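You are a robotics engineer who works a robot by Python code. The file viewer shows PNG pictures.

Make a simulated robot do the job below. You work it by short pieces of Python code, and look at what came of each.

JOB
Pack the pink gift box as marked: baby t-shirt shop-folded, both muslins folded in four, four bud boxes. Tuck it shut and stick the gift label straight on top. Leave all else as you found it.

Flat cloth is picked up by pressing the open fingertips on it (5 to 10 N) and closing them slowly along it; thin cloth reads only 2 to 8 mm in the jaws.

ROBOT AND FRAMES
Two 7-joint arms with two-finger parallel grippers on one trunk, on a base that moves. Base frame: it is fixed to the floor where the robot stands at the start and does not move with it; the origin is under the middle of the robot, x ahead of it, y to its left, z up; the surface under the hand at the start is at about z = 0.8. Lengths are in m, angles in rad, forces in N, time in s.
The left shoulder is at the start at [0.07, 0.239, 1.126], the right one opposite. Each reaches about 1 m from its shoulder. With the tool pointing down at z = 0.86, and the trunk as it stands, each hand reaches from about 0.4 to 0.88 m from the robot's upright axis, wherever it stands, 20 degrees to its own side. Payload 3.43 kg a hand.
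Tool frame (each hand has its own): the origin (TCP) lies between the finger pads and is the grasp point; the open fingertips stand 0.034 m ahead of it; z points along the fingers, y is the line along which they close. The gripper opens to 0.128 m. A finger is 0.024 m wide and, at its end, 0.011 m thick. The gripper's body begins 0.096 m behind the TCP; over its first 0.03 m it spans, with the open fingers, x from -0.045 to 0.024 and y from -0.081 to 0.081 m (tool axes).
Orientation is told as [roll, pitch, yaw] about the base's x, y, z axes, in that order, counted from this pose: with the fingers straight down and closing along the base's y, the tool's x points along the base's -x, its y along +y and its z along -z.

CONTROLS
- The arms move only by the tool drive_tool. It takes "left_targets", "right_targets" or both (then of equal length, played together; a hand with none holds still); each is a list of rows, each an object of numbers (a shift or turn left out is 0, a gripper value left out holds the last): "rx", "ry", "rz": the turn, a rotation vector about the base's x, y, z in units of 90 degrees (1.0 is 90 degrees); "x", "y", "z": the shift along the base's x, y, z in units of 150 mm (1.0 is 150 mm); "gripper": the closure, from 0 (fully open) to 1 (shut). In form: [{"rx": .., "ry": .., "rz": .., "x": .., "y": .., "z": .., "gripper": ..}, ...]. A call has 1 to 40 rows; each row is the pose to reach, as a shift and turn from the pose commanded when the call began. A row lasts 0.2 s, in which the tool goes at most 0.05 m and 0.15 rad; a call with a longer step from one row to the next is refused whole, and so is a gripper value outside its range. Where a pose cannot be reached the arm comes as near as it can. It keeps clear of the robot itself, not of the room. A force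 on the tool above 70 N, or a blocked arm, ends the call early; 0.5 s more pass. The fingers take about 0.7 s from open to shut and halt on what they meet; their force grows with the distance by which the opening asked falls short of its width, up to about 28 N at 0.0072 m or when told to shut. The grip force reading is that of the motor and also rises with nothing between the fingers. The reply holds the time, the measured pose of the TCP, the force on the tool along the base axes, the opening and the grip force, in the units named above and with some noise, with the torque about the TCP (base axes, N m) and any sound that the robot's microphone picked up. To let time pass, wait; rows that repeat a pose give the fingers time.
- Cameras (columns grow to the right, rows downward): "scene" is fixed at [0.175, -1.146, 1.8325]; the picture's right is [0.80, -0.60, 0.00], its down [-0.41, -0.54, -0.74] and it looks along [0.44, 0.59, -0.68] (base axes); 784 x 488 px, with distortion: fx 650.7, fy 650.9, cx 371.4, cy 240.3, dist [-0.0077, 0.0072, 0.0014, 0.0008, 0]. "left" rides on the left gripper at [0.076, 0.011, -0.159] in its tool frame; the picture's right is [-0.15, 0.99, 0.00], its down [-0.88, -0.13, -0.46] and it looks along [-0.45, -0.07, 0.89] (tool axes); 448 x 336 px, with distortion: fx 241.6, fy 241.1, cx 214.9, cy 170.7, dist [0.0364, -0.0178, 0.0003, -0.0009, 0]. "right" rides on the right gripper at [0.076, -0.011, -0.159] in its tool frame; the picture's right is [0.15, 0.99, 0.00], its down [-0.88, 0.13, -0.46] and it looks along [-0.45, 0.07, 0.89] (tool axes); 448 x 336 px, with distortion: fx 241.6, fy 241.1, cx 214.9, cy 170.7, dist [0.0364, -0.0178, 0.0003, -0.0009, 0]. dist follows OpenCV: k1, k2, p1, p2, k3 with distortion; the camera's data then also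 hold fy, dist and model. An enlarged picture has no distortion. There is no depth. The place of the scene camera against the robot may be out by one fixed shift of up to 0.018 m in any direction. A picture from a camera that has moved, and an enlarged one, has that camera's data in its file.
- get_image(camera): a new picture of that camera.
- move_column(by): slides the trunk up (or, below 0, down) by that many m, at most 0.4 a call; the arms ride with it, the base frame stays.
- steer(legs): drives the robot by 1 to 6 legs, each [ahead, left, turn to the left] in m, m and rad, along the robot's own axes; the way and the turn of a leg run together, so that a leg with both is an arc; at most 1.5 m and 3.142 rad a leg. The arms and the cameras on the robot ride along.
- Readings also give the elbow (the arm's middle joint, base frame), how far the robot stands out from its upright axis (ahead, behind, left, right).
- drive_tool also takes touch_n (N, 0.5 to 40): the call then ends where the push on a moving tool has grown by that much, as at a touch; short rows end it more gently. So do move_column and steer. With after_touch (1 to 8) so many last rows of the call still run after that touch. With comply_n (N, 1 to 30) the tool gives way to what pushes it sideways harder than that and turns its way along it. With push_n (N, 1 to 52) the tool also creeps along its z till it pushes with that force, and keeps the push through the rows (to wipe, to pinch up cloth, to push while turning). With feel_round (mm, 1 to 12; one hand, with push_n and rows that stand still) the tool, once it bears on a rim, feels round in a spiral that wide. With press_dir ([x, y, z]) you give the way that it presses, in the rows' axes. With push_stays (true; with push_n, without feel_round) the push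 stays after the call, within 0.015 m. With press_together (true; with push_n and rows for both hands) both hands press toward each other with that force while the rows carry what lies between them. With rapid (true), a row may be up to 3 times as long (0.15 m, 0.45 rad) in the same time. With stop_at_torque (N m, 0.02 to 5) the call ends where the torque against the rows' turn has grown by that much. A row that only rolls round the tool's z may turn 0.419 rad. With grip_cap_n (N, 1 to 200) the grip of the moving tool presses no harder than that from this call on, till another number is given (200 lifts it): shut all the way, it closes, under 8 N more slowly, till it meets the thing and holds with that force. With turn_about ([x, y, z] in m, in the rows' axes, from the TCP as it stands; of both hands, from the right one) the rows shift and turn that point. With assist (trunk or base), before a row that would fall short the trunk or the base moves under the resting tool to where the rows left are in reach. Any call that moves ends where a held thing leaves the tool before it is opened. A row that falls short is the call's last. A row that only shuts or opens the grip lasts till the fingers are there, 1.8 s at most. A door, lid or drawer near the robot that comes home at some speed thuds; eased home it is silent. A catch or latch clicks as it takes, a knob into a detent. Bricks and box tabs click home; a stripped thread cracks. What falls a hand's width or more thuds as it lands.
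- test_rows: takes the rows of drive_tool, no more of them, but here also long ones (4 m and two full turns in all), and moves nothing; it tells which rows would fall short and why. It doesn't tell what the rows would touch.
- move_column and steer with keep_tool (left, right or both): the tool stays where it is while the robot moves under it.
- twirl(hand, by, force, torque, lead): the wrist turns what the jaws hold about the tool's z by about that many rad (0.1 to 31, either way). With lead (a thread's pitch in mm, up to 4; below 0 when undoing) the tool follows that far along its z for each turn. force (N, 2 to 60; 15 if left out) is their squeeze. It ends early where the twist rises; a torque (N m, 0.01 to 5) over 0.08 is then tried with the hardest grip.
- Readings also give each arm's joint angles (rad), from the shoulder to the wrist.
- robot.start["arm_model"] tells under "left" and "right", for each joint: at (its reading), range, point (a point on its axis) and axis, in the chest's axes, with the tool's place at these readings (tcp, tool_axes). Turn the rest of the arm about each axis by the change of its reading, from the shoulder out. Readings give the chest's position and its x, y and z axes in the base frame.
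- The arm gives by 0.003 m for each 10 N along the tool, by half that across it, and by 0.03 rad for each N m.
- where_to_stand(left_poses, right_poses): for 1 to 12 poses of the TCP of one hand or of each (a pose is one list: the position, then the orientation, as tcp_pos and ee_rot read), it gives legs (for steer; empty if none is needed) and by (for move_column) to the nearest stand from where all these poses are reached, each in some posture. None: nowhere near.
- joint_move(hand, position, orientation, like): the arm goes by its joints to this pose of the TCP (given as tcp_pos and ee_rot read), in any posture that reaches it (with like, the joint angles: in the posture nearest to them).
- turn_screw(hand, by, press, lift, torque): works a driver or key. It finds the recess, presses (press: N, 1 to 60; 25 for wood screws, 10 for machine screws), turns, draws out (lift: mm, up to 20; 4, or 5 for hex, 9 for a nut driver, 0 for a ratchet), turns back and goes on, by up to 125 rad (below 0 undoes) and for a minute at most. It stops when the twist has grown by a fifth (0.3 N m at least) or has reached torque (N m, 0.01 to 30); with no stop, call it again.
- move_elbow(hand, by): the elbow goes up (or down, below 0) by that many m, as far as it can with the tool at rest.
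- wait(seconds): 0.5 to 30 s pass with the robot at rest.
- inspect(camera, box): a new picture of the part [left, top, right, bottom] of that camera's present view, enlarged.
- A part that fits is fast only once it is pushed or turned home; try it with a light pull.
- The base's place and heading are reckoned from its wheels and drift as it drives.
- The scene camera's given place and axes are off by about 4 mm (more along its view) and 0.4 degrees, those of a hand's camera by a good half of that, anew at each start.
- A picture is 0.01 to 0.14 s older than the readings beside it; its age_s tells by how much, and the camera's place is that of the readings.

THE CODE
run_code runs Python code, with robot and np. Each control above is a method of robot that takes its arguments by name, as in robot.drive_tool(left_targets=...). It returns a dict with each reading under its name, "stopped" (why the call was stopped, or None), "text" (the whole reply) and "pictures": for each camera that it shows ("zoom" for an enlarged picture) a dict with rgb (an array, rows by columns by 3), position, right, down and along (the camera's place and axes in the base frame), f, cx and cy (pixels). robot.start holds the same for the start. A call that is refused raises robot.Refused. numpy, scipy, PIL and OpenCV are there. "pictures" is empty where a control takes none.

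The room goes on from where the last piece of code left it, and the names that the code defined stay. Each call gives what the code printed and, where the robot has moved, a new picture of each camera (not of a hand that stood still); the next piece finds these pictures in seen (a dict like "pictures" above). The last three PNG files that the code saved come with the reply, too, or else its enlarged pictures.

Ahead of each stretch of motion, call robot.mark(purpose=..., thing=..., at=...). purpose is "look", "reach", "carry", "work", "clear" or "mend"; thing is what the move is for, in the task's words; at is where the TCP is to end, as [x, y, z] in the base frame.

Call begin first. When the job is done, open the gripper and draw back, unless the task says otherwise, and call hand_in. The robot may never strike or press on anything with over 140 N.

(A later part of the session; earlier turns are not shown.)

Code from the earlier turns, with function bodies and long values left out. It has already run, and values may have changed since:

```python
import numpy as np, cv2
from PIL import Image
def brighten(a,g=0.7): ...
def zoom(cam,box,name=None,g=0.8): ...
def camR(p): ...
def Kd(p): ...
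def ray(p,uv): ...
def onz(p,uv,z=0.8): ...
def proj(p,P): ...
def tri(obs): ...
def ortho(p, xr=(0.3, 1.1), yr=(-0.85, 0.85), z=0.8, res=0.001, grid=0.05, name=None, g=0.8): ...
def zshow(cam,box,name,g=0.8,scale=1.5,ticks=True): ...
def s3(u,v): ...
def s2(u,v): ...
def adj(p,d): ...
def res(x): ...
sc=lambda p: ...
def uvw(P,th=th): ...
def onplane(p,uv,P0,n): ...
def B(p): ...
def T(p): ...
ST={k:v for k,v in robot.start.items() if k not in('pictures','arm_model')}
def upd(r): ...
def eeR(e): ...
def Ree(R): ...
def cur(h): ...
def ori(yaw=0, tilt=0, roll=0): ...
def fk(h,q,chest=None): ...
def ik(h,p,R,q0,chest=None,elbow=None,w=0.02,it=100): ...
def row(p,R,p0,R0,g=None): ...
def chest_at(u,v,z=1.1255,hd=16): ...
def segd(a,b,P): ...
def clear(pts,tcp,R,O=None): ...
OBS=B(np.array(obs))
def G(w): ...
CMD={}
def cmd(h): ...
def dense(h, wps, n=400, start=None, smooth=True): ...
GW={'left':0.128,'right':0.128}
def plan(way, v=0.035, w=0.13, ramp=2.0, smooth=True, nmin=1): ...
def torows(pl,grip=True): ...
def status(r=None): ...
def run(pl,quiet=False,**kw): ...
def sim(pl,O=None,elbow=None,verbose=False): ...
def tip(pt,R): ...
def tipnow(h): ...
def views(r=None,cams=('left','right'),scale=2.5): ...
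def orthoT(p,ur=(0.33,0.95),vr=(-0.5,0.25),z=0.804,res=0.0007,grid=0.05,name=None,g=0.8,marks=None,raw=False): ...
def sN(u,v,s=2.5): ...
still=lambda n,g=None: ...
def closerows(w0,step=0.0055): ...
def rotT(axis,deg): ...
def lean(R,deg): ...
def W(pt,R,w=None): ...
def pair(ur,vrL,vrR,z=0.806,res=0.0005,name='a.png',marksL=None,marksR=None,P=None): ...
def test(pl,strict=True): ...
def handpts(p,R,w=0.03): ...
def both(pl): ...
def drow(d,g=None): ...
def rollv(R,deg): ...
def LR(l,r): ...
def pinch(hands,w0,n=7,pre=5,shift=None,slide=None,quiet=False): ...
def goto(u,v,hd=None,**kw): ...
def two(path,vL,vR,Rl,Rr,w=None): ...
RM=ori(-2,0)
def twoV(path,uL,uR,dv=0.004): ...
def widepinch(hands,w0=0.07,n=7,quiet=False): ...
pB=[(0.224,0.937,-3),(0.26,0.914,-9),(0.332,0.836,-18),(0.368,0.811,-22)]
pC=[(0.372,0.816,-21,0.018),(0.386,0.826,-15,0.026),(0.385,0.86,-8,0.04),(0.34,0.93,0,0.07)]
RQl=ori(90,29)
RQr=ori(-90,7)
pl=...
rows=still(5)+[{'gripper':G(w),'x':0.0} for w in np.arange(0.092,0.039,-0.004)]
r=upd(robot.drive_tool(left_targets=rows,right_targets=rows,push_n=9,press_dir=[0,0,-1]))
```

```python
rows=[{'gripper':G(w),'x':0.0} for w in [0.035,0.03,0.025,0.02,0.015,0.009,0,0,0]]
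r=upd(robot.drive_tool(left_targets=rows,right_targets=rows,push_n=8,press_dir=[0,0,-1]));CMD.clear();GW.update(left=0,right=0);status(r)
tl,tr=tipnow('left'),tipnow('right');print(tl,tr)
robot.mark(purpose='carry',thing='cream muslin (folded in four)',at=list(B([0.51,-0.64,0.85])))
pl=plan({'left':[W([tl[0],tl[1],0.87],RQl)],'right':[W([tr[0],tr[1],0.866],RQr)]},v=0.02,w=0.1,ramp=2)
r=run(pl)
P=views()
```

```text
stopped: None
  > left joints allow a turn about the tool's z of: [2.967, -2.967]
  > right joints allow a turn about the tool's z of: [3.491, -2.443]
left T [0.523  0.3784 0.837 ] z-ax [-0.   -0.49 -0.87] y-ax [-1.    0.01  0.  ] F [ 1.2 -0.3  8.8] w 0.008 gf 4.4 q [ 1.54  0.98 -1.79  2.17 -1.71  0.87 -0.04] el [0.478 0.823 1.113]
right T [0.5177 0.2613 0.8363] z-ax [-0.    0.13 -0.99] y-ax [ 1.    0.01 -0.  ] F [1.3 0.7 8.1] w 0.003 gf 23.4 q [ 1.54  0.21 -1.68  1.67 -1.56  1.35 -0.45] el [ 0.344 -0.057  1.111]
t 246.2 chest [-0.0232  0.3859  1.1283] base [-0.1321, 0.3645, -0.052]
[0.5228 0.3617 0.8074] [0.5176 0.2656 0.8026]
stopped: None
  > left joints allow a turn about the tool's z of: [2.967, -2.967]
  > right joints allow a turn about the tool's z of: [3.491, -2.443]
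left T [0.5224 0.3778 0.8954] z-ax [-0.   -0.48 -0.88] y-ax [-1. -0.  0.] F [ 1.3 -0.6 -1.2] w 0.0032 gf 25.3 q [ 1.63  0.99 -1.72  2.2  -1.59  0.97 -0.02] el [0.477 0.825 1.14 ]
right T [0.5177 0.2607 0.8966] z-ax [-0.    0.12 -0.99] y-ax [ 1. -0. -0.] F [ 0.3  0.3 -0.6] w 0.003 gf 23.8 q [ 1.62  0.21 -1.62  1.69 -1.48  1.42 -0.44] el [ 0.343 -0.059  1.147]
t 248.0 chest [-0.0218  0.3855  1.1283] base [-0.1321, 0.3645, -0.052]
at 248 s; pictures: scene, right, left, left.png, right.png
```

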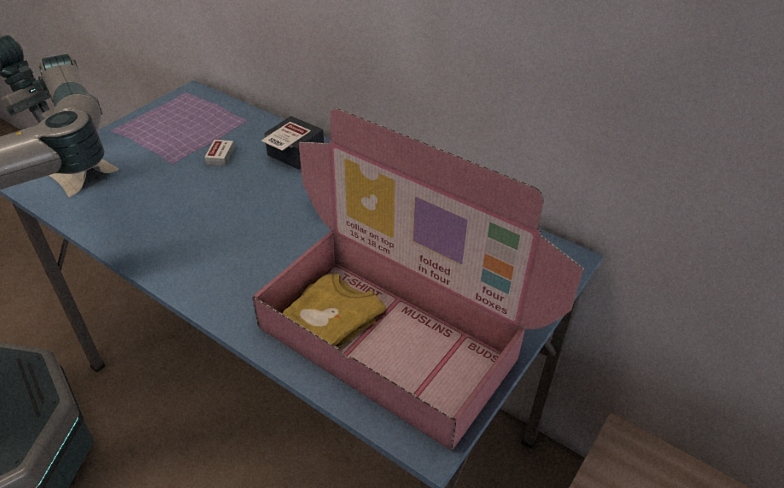

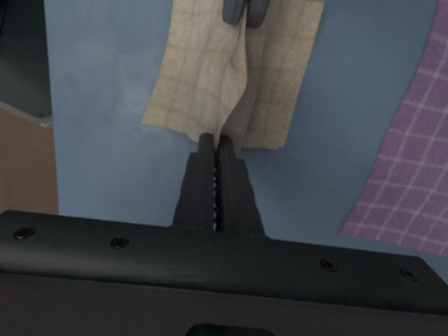

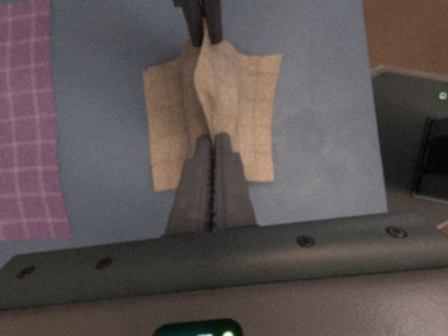

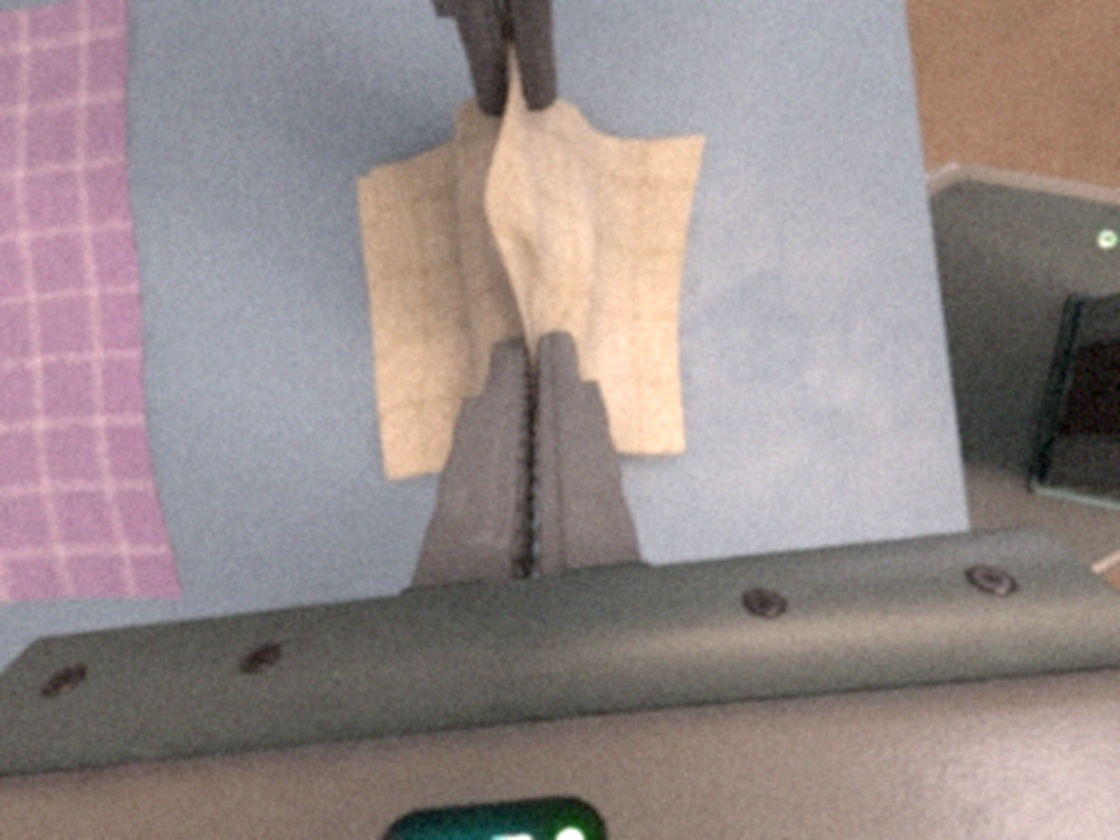

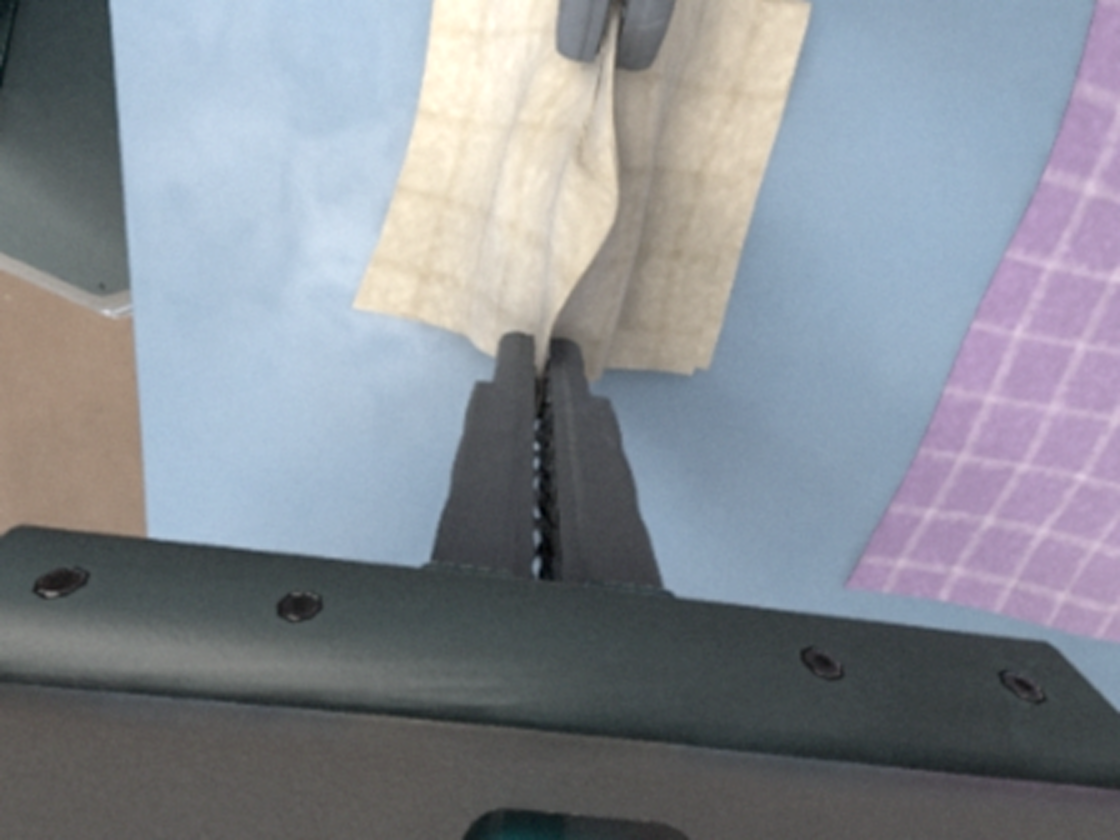

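```python
pl=plan({'left':[W([0.515,tl[1]-0.01,0.94],lean(RQl,4)),W([0.48,tl[1]-0.09,1.045],lean(RQl,15))],'right':[W([0.513,tr[1]-0.01,0.936],lean(RQr,4)),W([0.48,tr[1]-0.09,1.041],lean(RQr,15))]},v=0.024,w=0.1,ramp=3)
test(pl)
r=run(pl,quiet=True)
r=goto(-0.04,-0.545,-1.0)
print(tipnow('left'),tipnow('right'))
Zs=zshow('scene',[240,160,540,420],'b.png',scale=1.8)
P=views()
a=orthoT(P['left'],ur=(0.36,0.72),vr=(-0.93,-0.42),z=0.803,res=0.0007);b=orthoT(P['right'],ur=(0.36,0.72),vr=(-0.93,-0.42),z=0.803,res=0.0007)
Image.fromarray(np.hstack([a,b])).save('a.png')
```

```text
13 rows; every row is in reach
stopped: None
left T [ 0.4581 -0.5965  1.0737] z-ax [ 0.23 -0.48 -0.85] y-ax [-0.97 -0.02 -0.26] F [ 0.3 -0.1 -1.1] w 0.0032 gf 25.5 q [ 1.99  0.72 -1.57  2.31 -1.58  1.18  0.36] el [ 0.478 -0.154  1.264]
right T [ 0.459  -0.714   1.0702] z-ax [ 0.25  0.12 -0.96] y-ax [0.97 0.01 0.26] F [-0.2  0.1  0.4] w 0.003 gf 23.7 q [ 1.87  0.5  -1.45  1.99 -1.42  1.49 -0.4 ] el [ 0.248 -1.041  1.245]
t 256.4 chest [-0.0382 -0.5077  1.125 ] base [0.0974, -0.4964, -0.039]
[ 0.4661 -0.6128  1.045 ] [ 0.4676 -0.7099  1.0376]
at 257 s; pictures: scene, right, left, left.png, right.png, a.png
```

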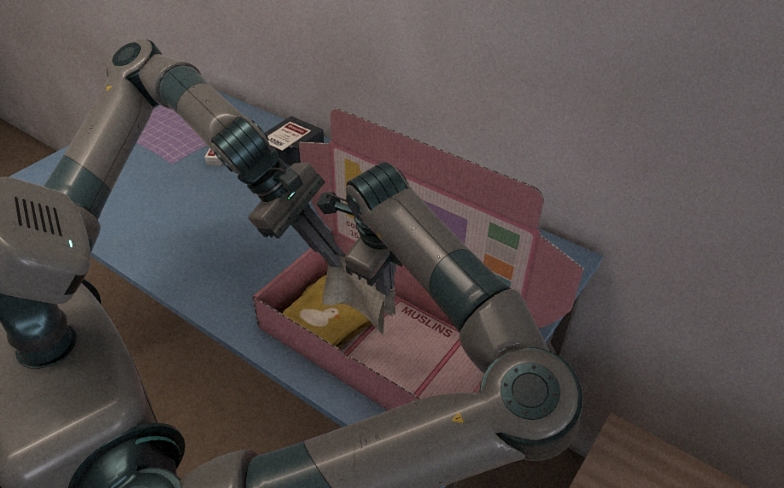

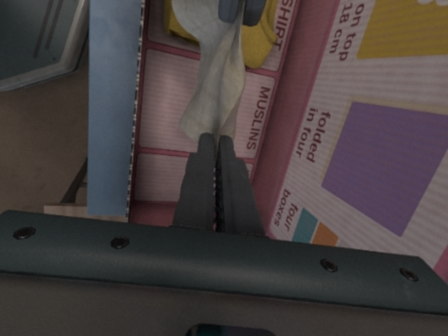

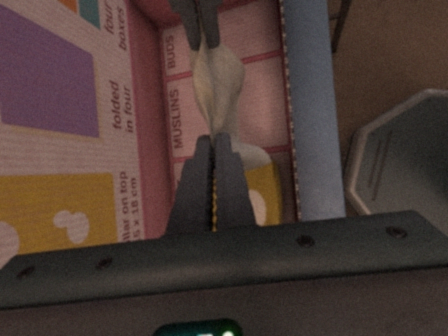

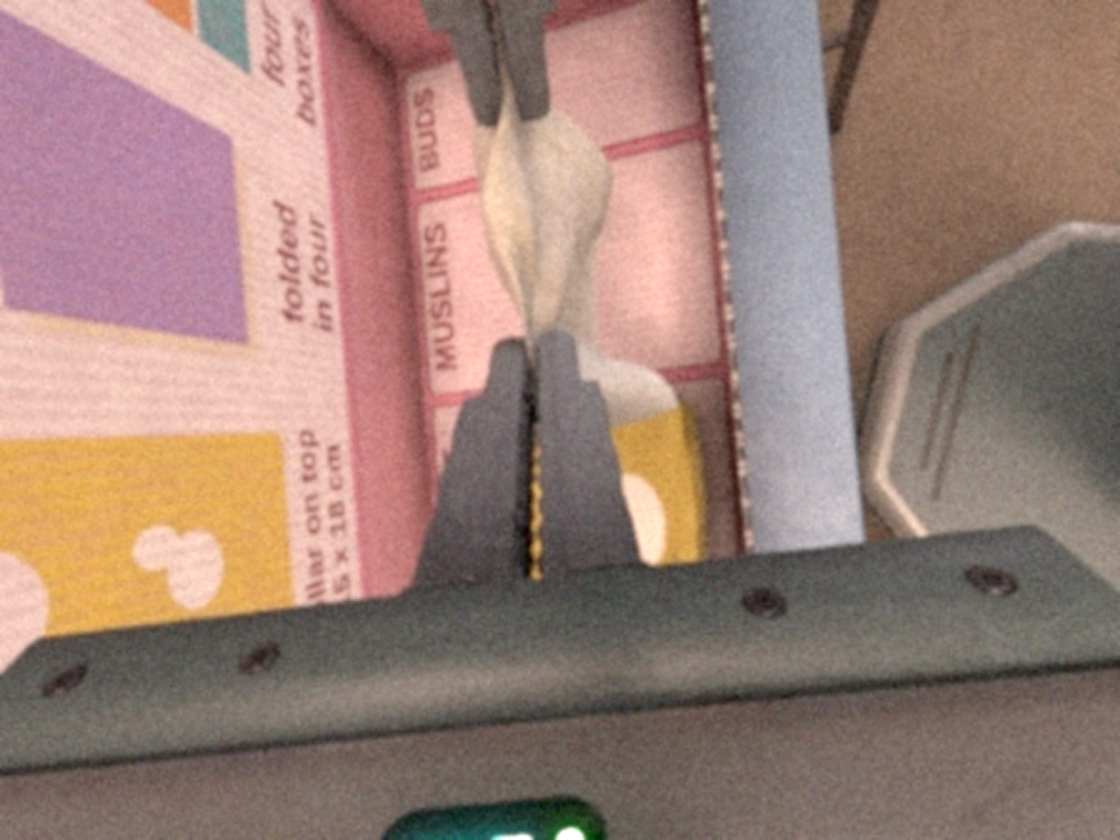

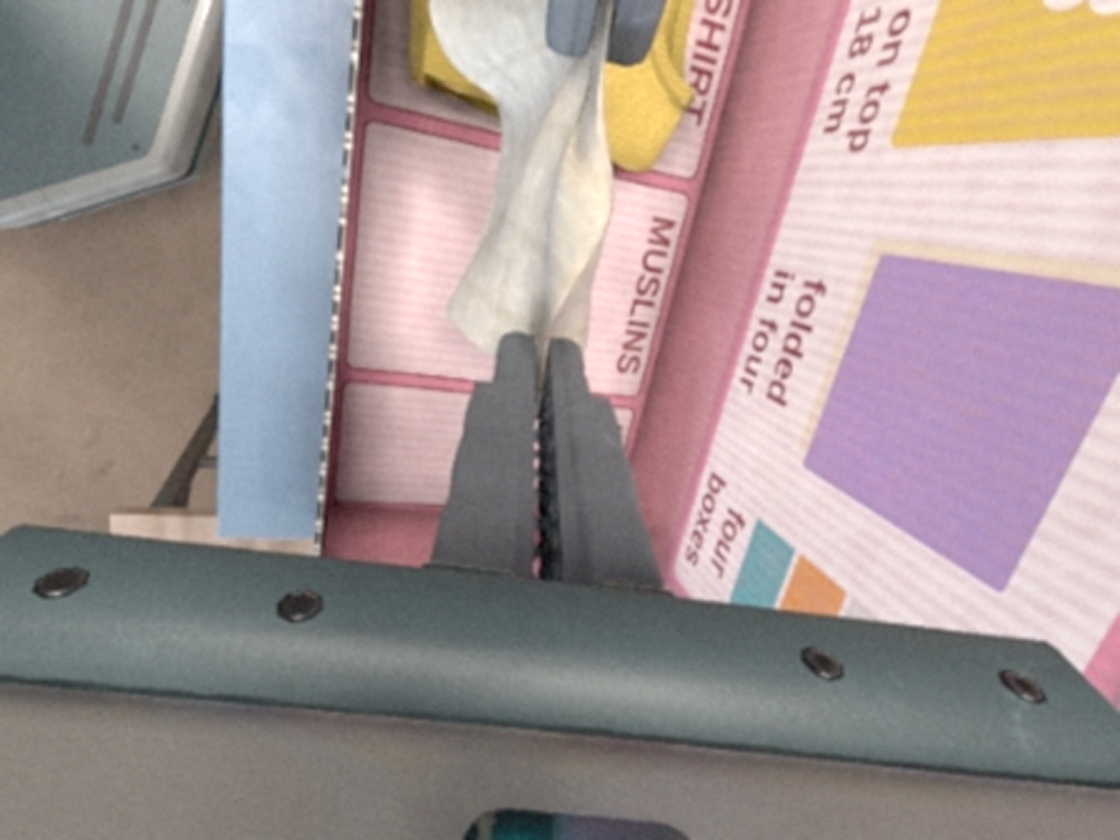

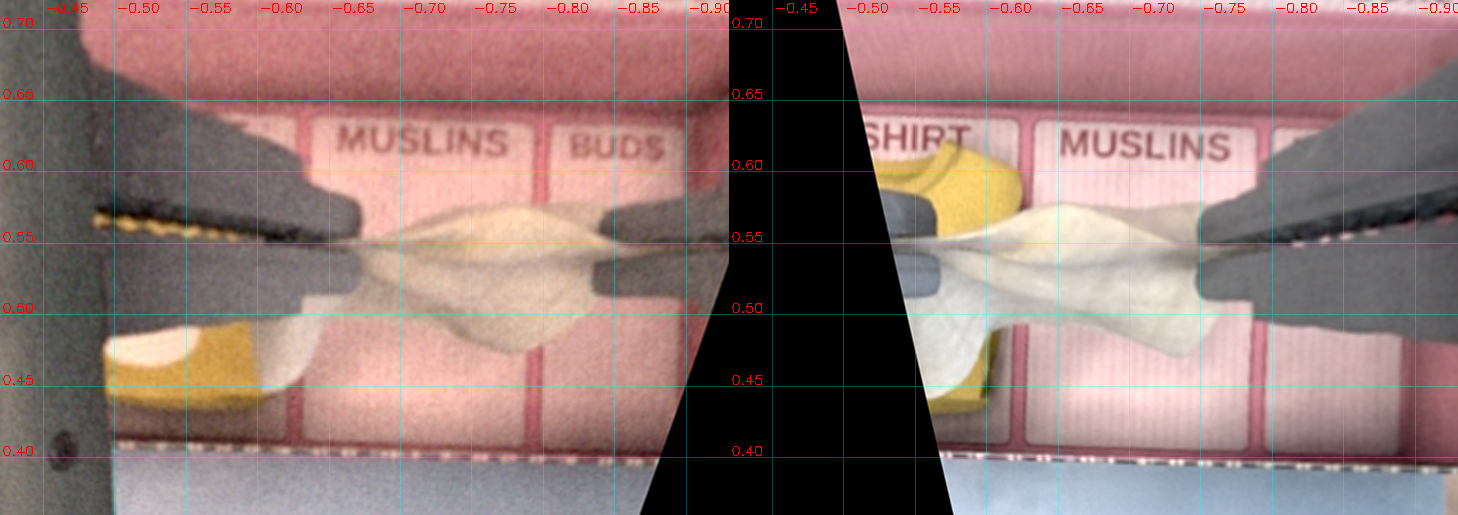

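```python
import inspect as _ins
print(tipnow('left'),tipnow('right'))
```

```text
[ 0.4661 -0.6128  1.045 ] [ 0.4676 -0.7099  1.0376]
at 257 s; pictures: none, as the robot has not moved
```

```python
P=views()
ps=zshow('scene',[380,130,700,370],'s.png')
```

```text
at 257 s; pictures: left.png, right.png, s.png
```

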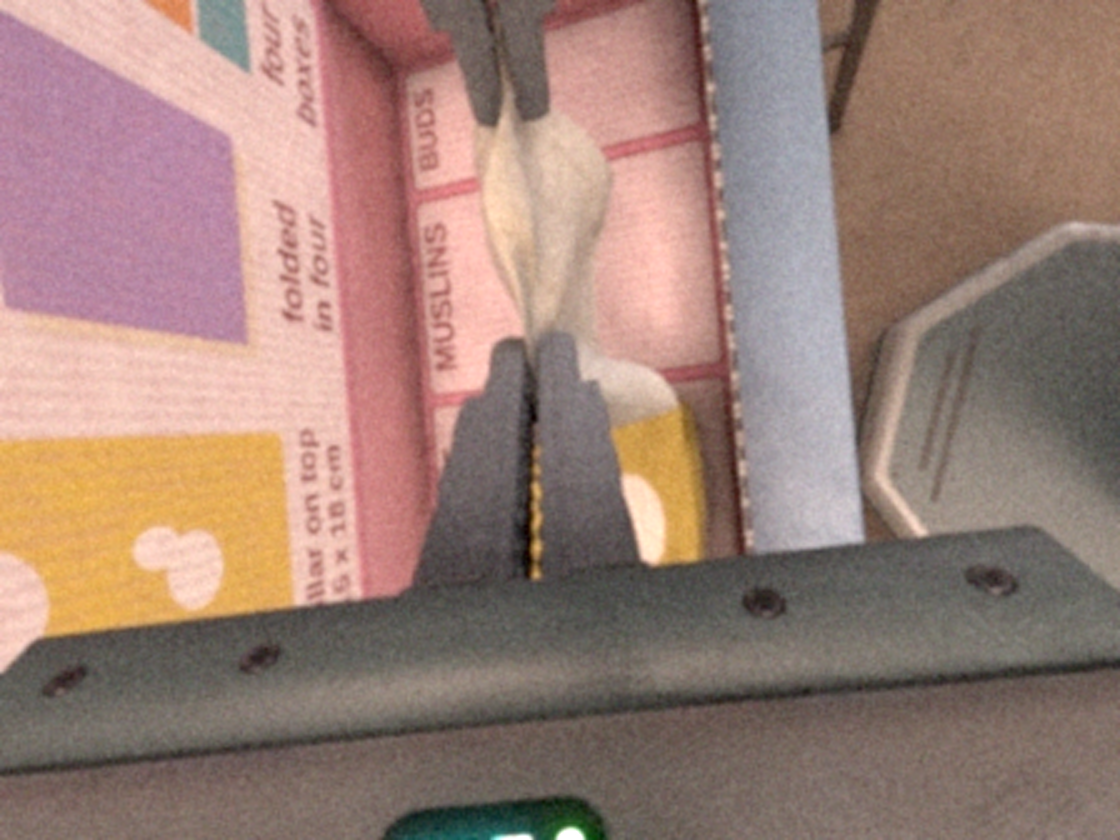

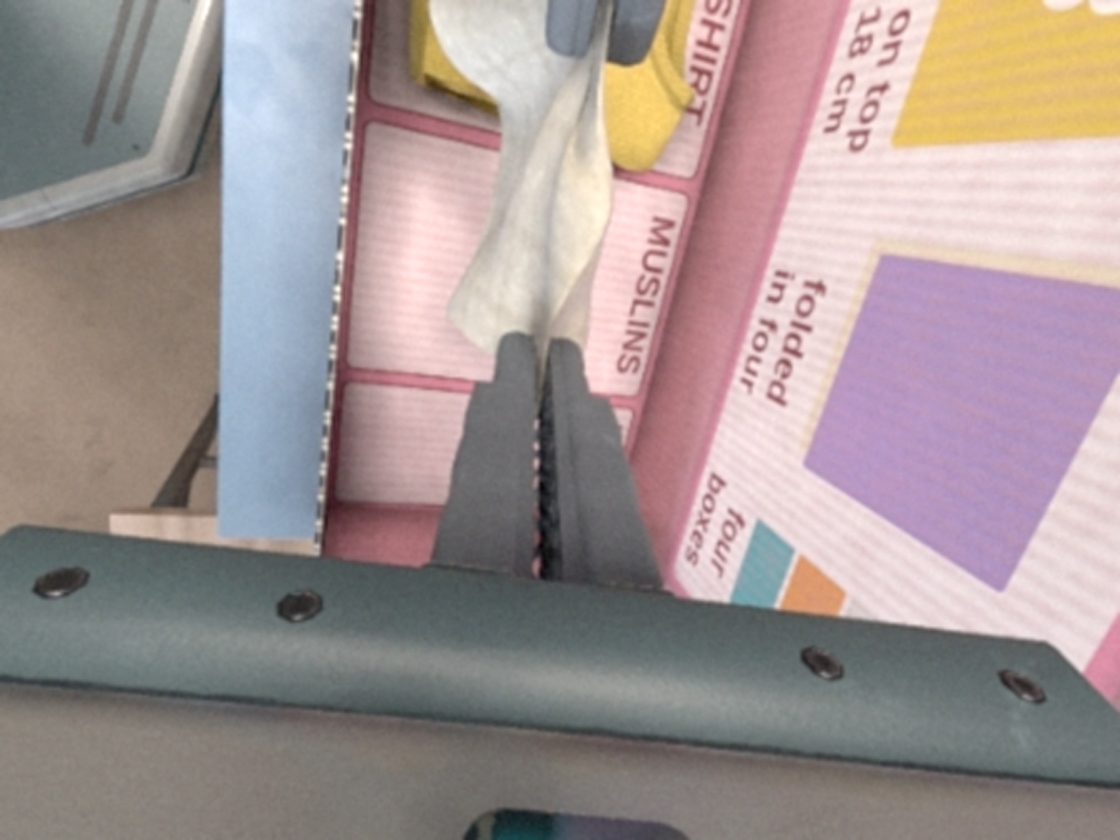

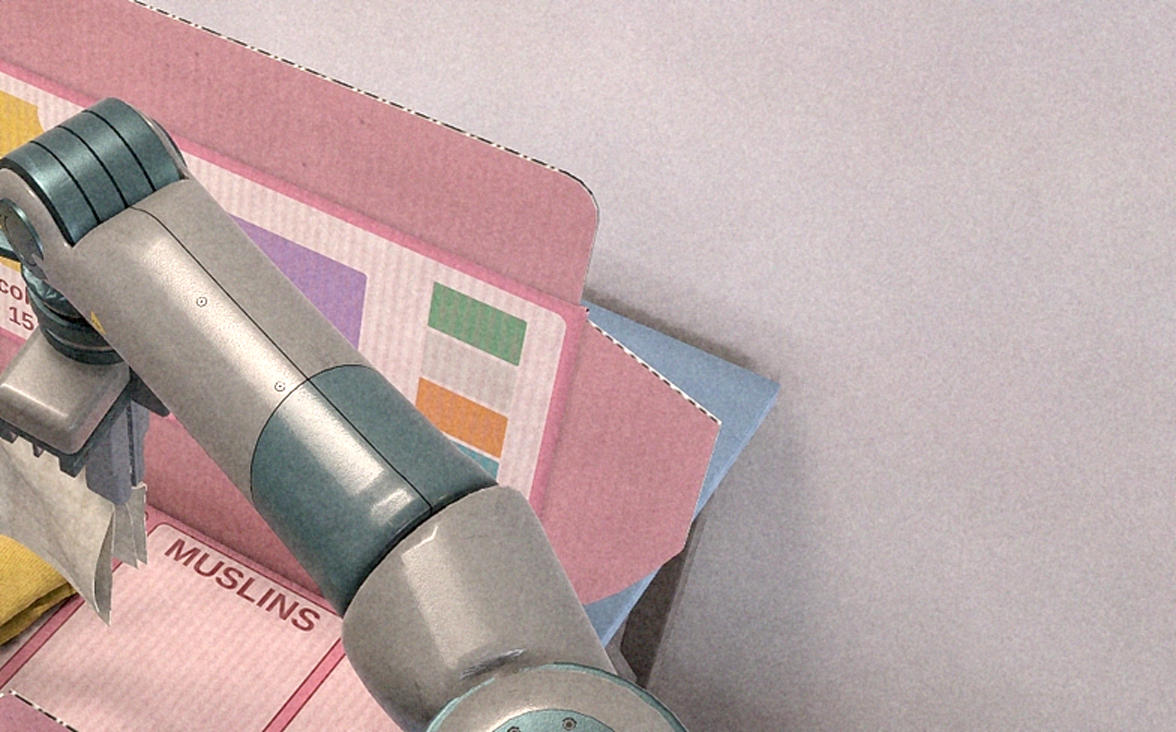

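```python
def twoQ(path,vc,sp=0.099,dz=0.005,du=0.001,Rl=None,Rr=None):
    Rl=RQl if Rl is None else Rl; Rr=RQr if Rr is None else Rr
    return {'left':[W([p[0]+du,vc+sp/2,p[1]+dz],lean(Rl,p[2]),p[3] if len(p)>3 else None) for p in path],
            'right':[W([p[0]-du,vc-sp/2,p[1]],lean(Rr,p[2]),p[3] if len(p)>3 else None) for p in path]}
path=[(0.56,0.99,28),(0.603,0.94,34),(0.606,0.908,34),(0.57,0.885,28),(0.535,0.857,19),(0.512,0.833,10),(0.497,0.819,4)]
pl=plan(twoQ(path,-0.709),v=0.014,w=0.08)
test(pl);both(pl)
# clearance of hand bodies to box rim / lid in the current frame
def boxclear(pl,uf=0.400,ub=0.648,vl=-0.445,vr=-0.90,zr=0.897):
    pts=[]
    for v in np.arange(vr,vl,0.004):
        pts.append([uf+0.026*(v+0.7),v,zr])
        for z in np.arange(0.81,1.22,0.01): pts.append([ub+0.026*(v+0.7),v,z])
    for u in np.arange(uf,ub,0.004): pts+= [[u,vl,zr],[u,vr,zr]]
    pts=B(np.array(pts))
    from scipy.spatial import cKDTree
    kd=cKDTree(pts)
    for h,L in pl.items():
        d=[kd.query(handpts(p,R,w))[0].min() for p,R,w in L]
        print(h,'min clearance %.3f at row %d'%(min(d),np.argmin(d)),np.round(d[-1],3))
boxclear(pl)
for h in pl: print(h,min(T(handpts(*pl[h][-1]))[:63,2]))
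```

```text
27 rows; every row is in reach
left err 0.0001 {'upper': 0.142, 'fore': 0.078, 'hand': 0.067} q [ 1.58  0.63 -1.78  2.08 -1.86  0.92  0.27] el [ 0.5167 -0.1981  1.1215]
right err 0.0001 {'upper': 0.306, 'fore': 0.131, 'hand': 0.078} q [ 1.55  0.51 -1.64  1.8  -1.6   1.35 -0.61] el [ 0.2609 -1.0499  1.1137]
hand-hand 0.029 arm-hand 0.094
left min clearance 0.015 at row 26 0.015
right min clearance 0.033 at row 15 0.041
left 0.9100100295235573
right 0.9365956508984332
at 257 s; pictures: scene
```

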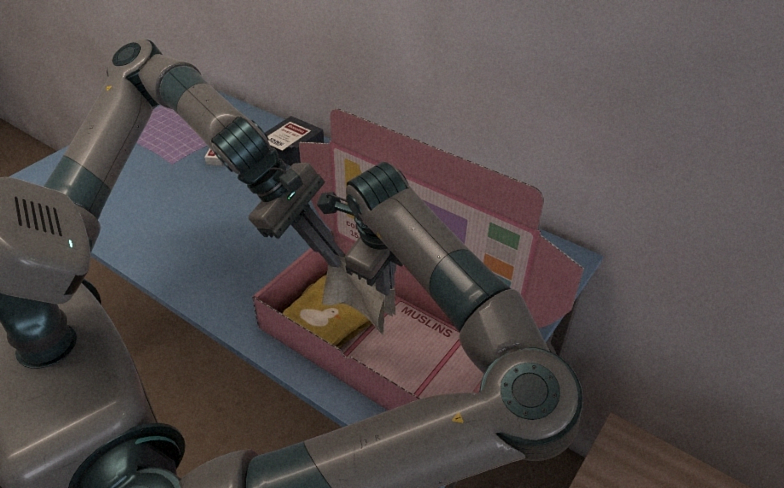

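```python
robot.mark(purpose='carry',thing='cream muslin',at=[float(x) for x in pl['right'][-1][0]])
r=run(pl)
P=views()
ps=zshow('scene',[260,230,500,410],'s.png')
```

```text
stopped: None
  > left joints allow a turn about the tool's z of: [3.84, -2.793]
  > right joints allow a turn about the tool's z of: [3.491, -2.269]
left T [ 0.4961 -0.6429  0.854 ] z-ax [ 0.07 -0.48 -0.87] y-ax [-1.   -0.   -0.07] F [ 1.3 -0.7  0.2] w 0.0032 gf 25.7 q [ 1.58  0.64 -1.76  2.1  -1.88  0.94  0.29] el [ 0.516 -0.197  1.12 ]
right T [ 0.4932 -0.7623  0.8528] z-ax [ 0.07  0.12 -0.99] y-ax [1.   0.   0.07] F [0.8 1.2 0.6] w 0.003 gf 23.3 q [ 1.55  0.52 -1.63  1.82 -1.6   1.36 -0.59] el [ 0.259 -1.052  1.112]
t 263.2 chest [-0.0379 -0.5078  1.1228] base [0.0974, -0.4965, -0.039]
at 263 s; pictures: scene, right, left, left.png, right.png, s.png
```

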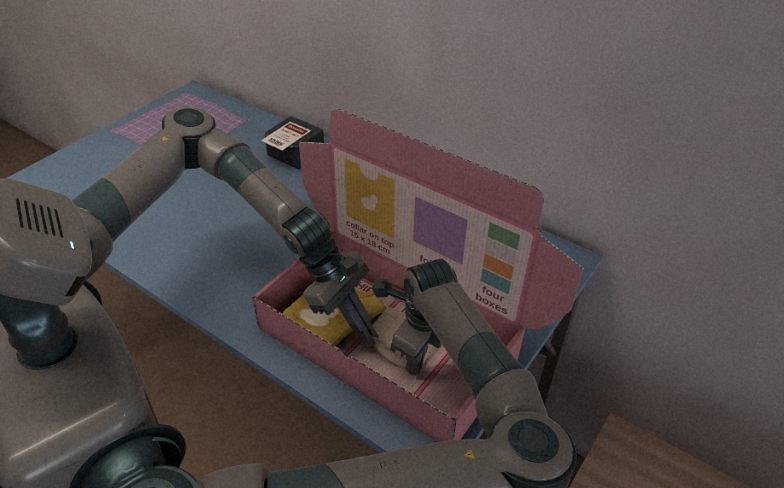

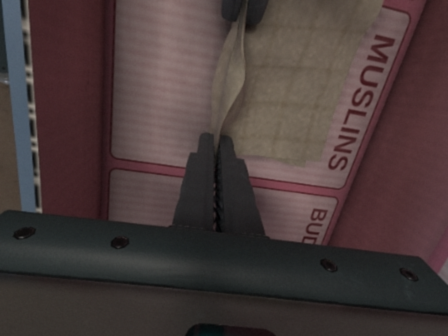

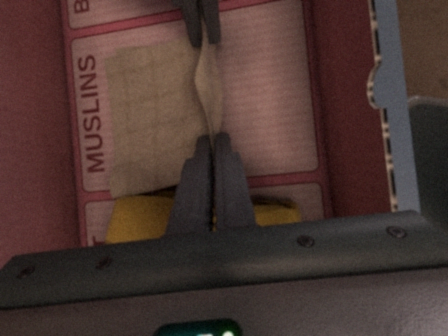

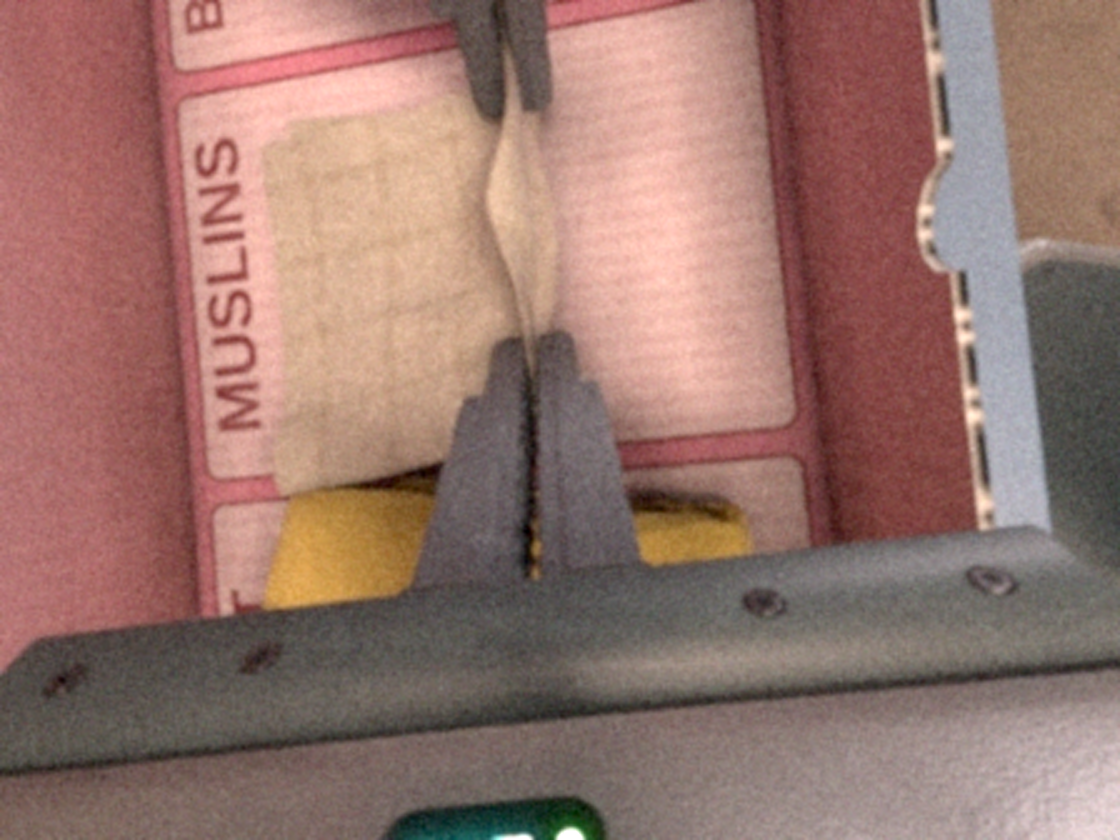

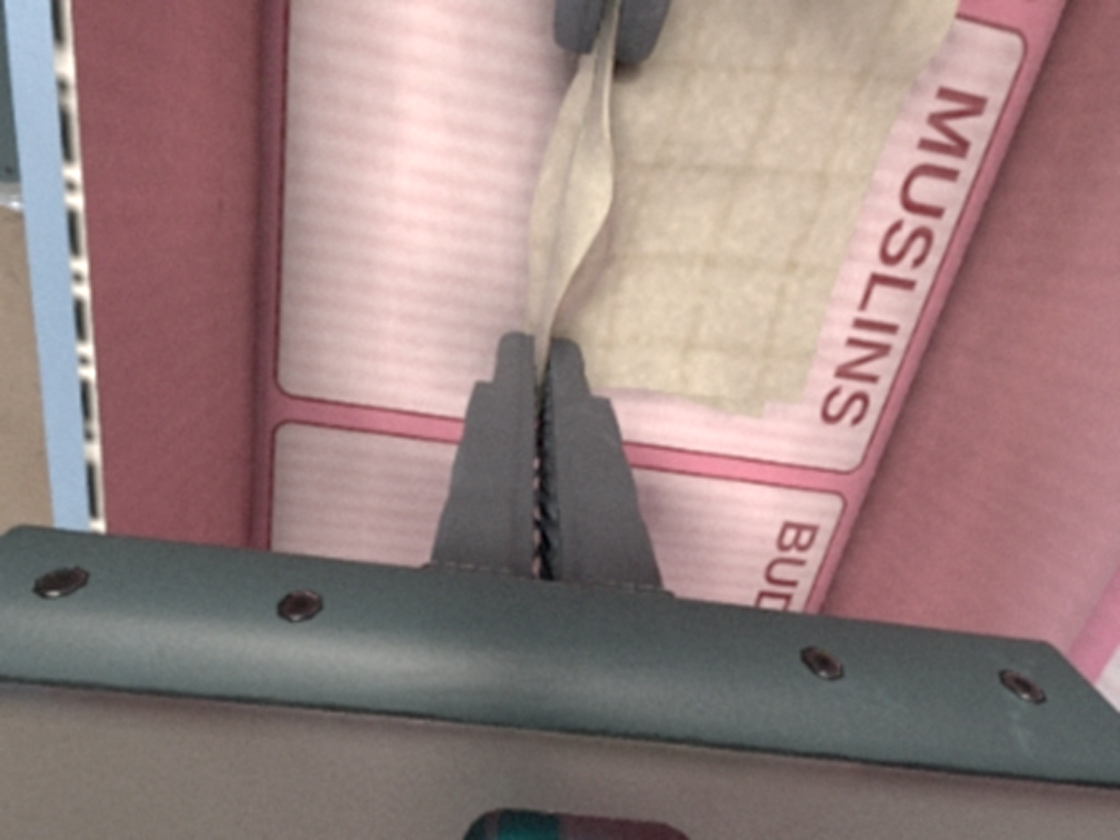

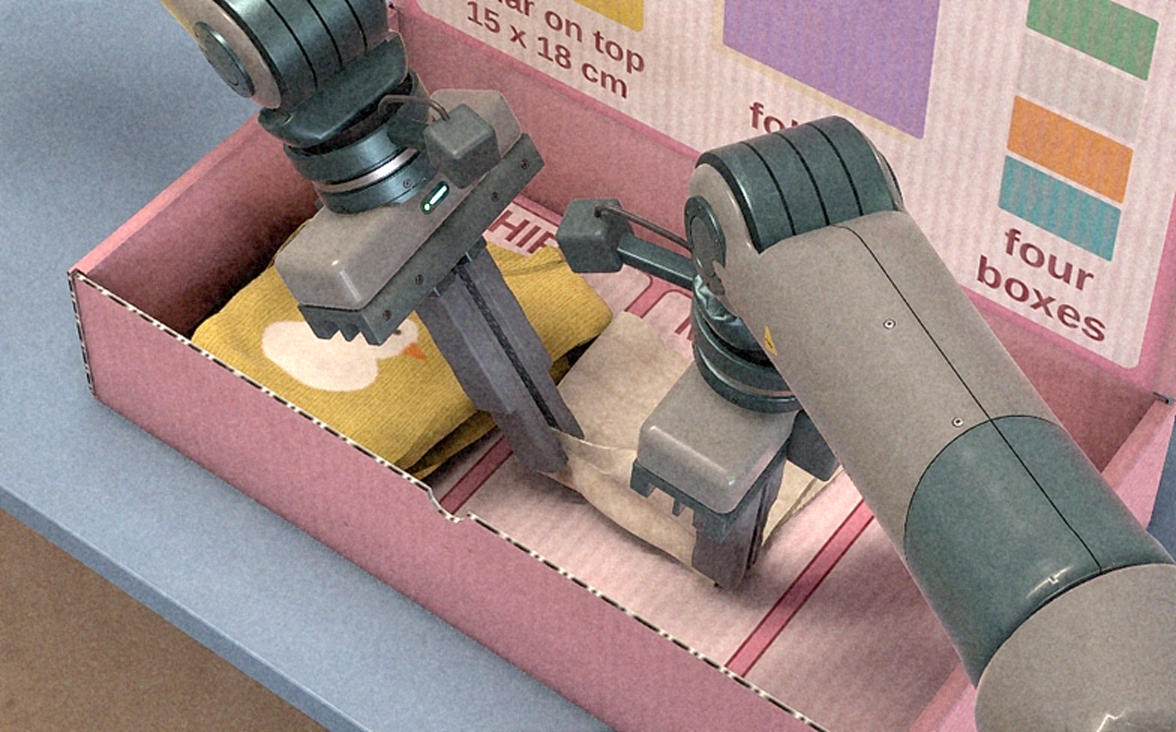

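```python
P=pair((0.38,0.68),(-0.84,-0.56),(-0.84,-0.56),z=0.805,res=0.0005,name='a.png',P=P)
print(tipnow('left'),tipnow('right'))
```

```text
[ 0.4984 -0.6593  0.8243] [ 0.4956 -0.758   0.8192]
at 263 s; pictures: a.png
```

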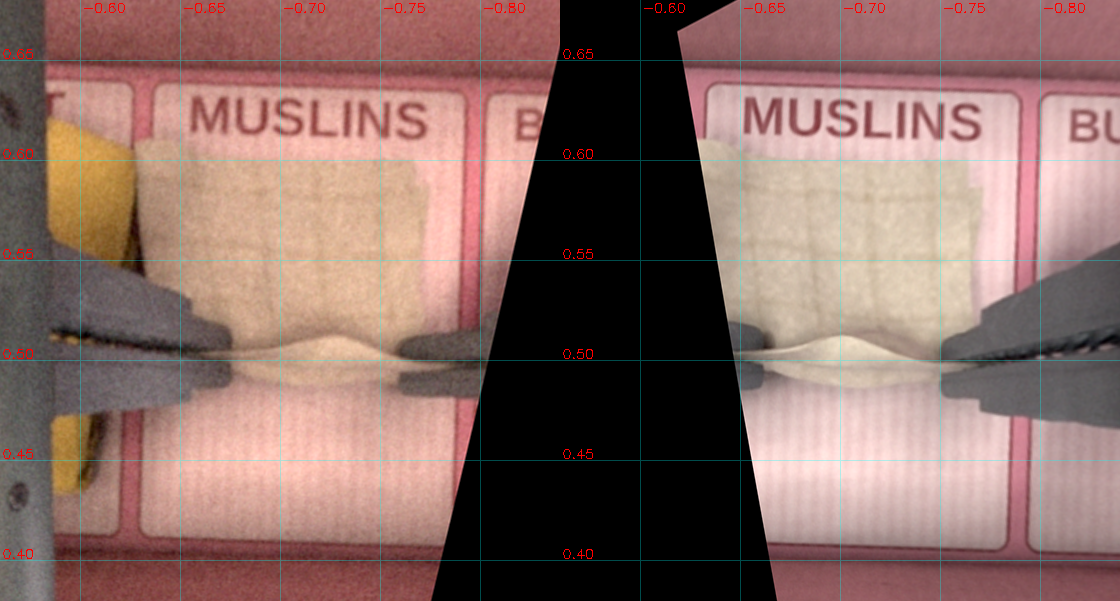

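```python
a=twoQ([(0.49,0.819,4)],-0.718)
b=twoQ([(0.487,0.821,4,0.022),(0.468,0.822,3,0.022),(0.45,0.828,1,0.022),(0.447,0.86,0,0.022),(0.47,0.95,5,0.022)],-0.718)
pl1=plan(a,v=0.006)
robot.mark(purpose='carry',thing='cream muslin',at=[float(x) for x in pl1['right'][-1][0]])
r=run(pl1,quiet=True)
GW['left']=GW['right']=0.003
pl=plan(b,v=0.014,w=0.08)
test(pl);boxclear(pl)
robot.mark(purpose='clear',thing='cream muslin',at=[float(x) for x in pl['right'][-1][0]])
# open first, briefly, while starting to move
r=run(pl)
P=pair((0.38,0.68),(-0.84,-0.56),(-0.84,-0.56),z=0.806,res=0.0005,name='a.png')
ps=zshow('scene',[260,230,500,410],'s.png')
```

```text
15 rows; every row is in reach
left min clearance 0.014 at row 0 0.071
right min clearance 0.018 at row 4 0.071
stopped: None
  > left joints allow a turn about the tool's z of: [3.316, -2.618]
  > right joints allow a turn about the tool's z of: [3.665, -2.443]
left T [ 0.4683 -0.6512  0.9843] z-ax [ 0.08 -0.48 -0.87] y-ax [-1.   -0.01 -0.09] F [ 0.8 -0.1 -1.3] w 0.0223 gf 0.1 q [ 1.79  0.62 -1.64  2.17 -1.64  1.07  0.34] el [ 0.511 -0.204  1.203]
right T [ 0.4655 -0.7716  0.9842] z-ax [ 0.08  0.13 -0.99] y-ax [1.   0.   0.09] F [ 0.6  0.  -0.2] w 0.0219 gf 0.1 q [ 1.74  0.57 -1.53  1.9  -1.41  1.5  -0.56] el [ 0.237 -1.068  1.189]
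t 268.1 chest [-0.0381 -0.508   1.1257] base [0.0974, -0.4965, -0.039]
at 268 s; pictures: scene, right, left, a.png, s.png
```

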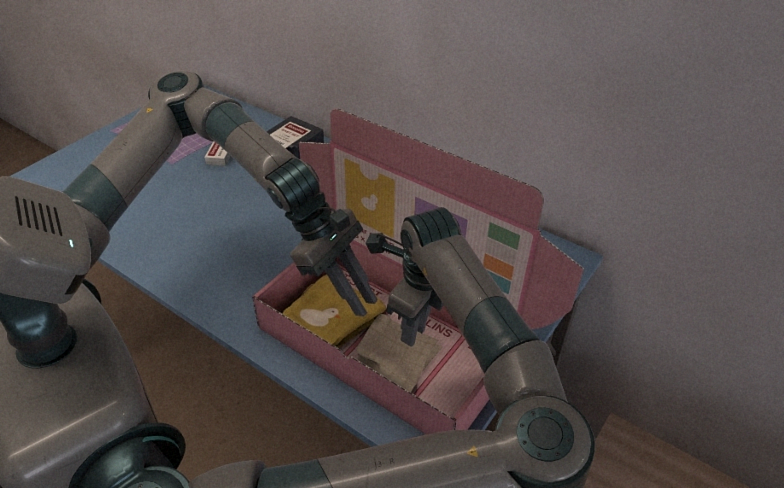

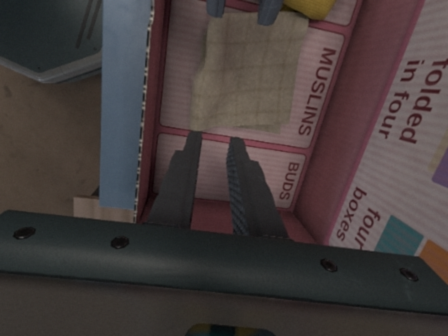

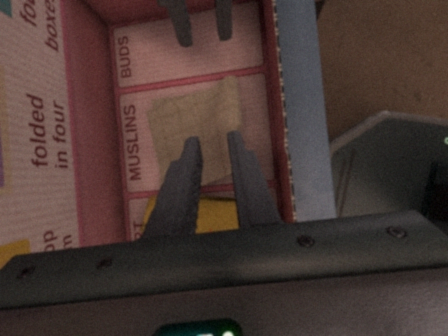

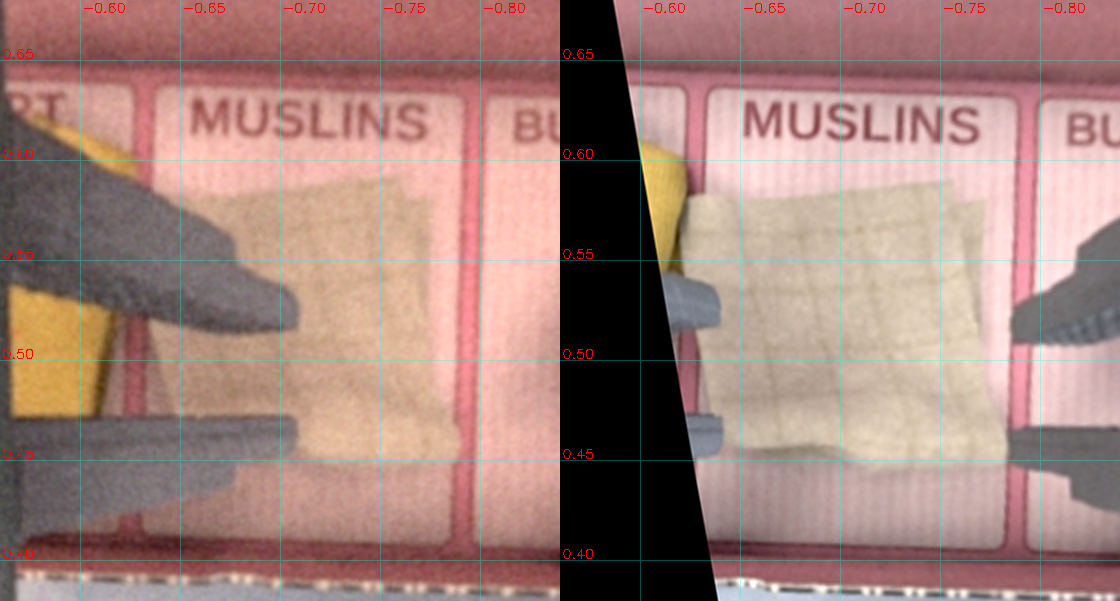

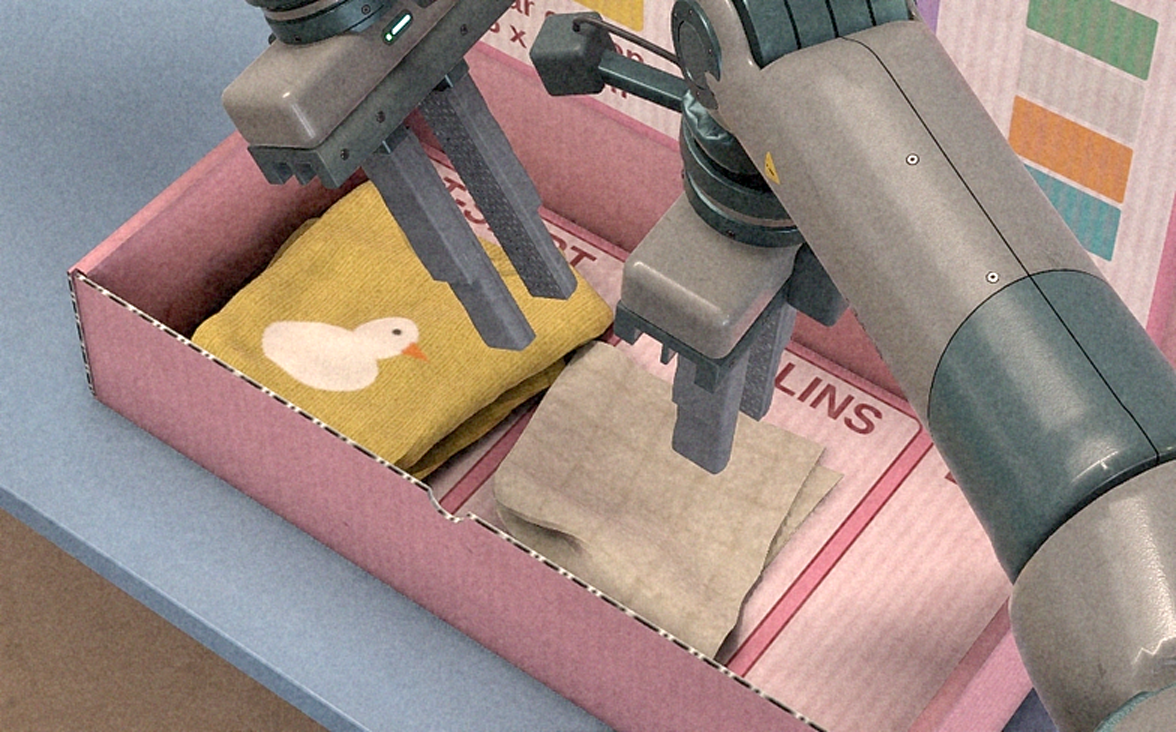

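```python
print([ (k,v) for k,v in ST.items() if 'stand' in k or 'trunk' in k or 'chest' in k])
print(T(OBS).min(0),T(OBS).max(0))
```

```text
[('trunk travel left (down, up)', [-0.606, 0.334]), ('stands out', [0.63, 0.3, 0.53, 0.51]), ('chest position', [0.1034, -0.4988, 1.1257]), ('chest axes', [[0.9992, -0.0405, -0.0043], [0.0405, 0.9992, 0.0], [0.0043, -0.0001, 1.0]])]
[ 0.625 -0.974  0.9  ] [ 0.66  -0.382  1.215]
at 268 s; pictures: none, as the robot has not moved
```

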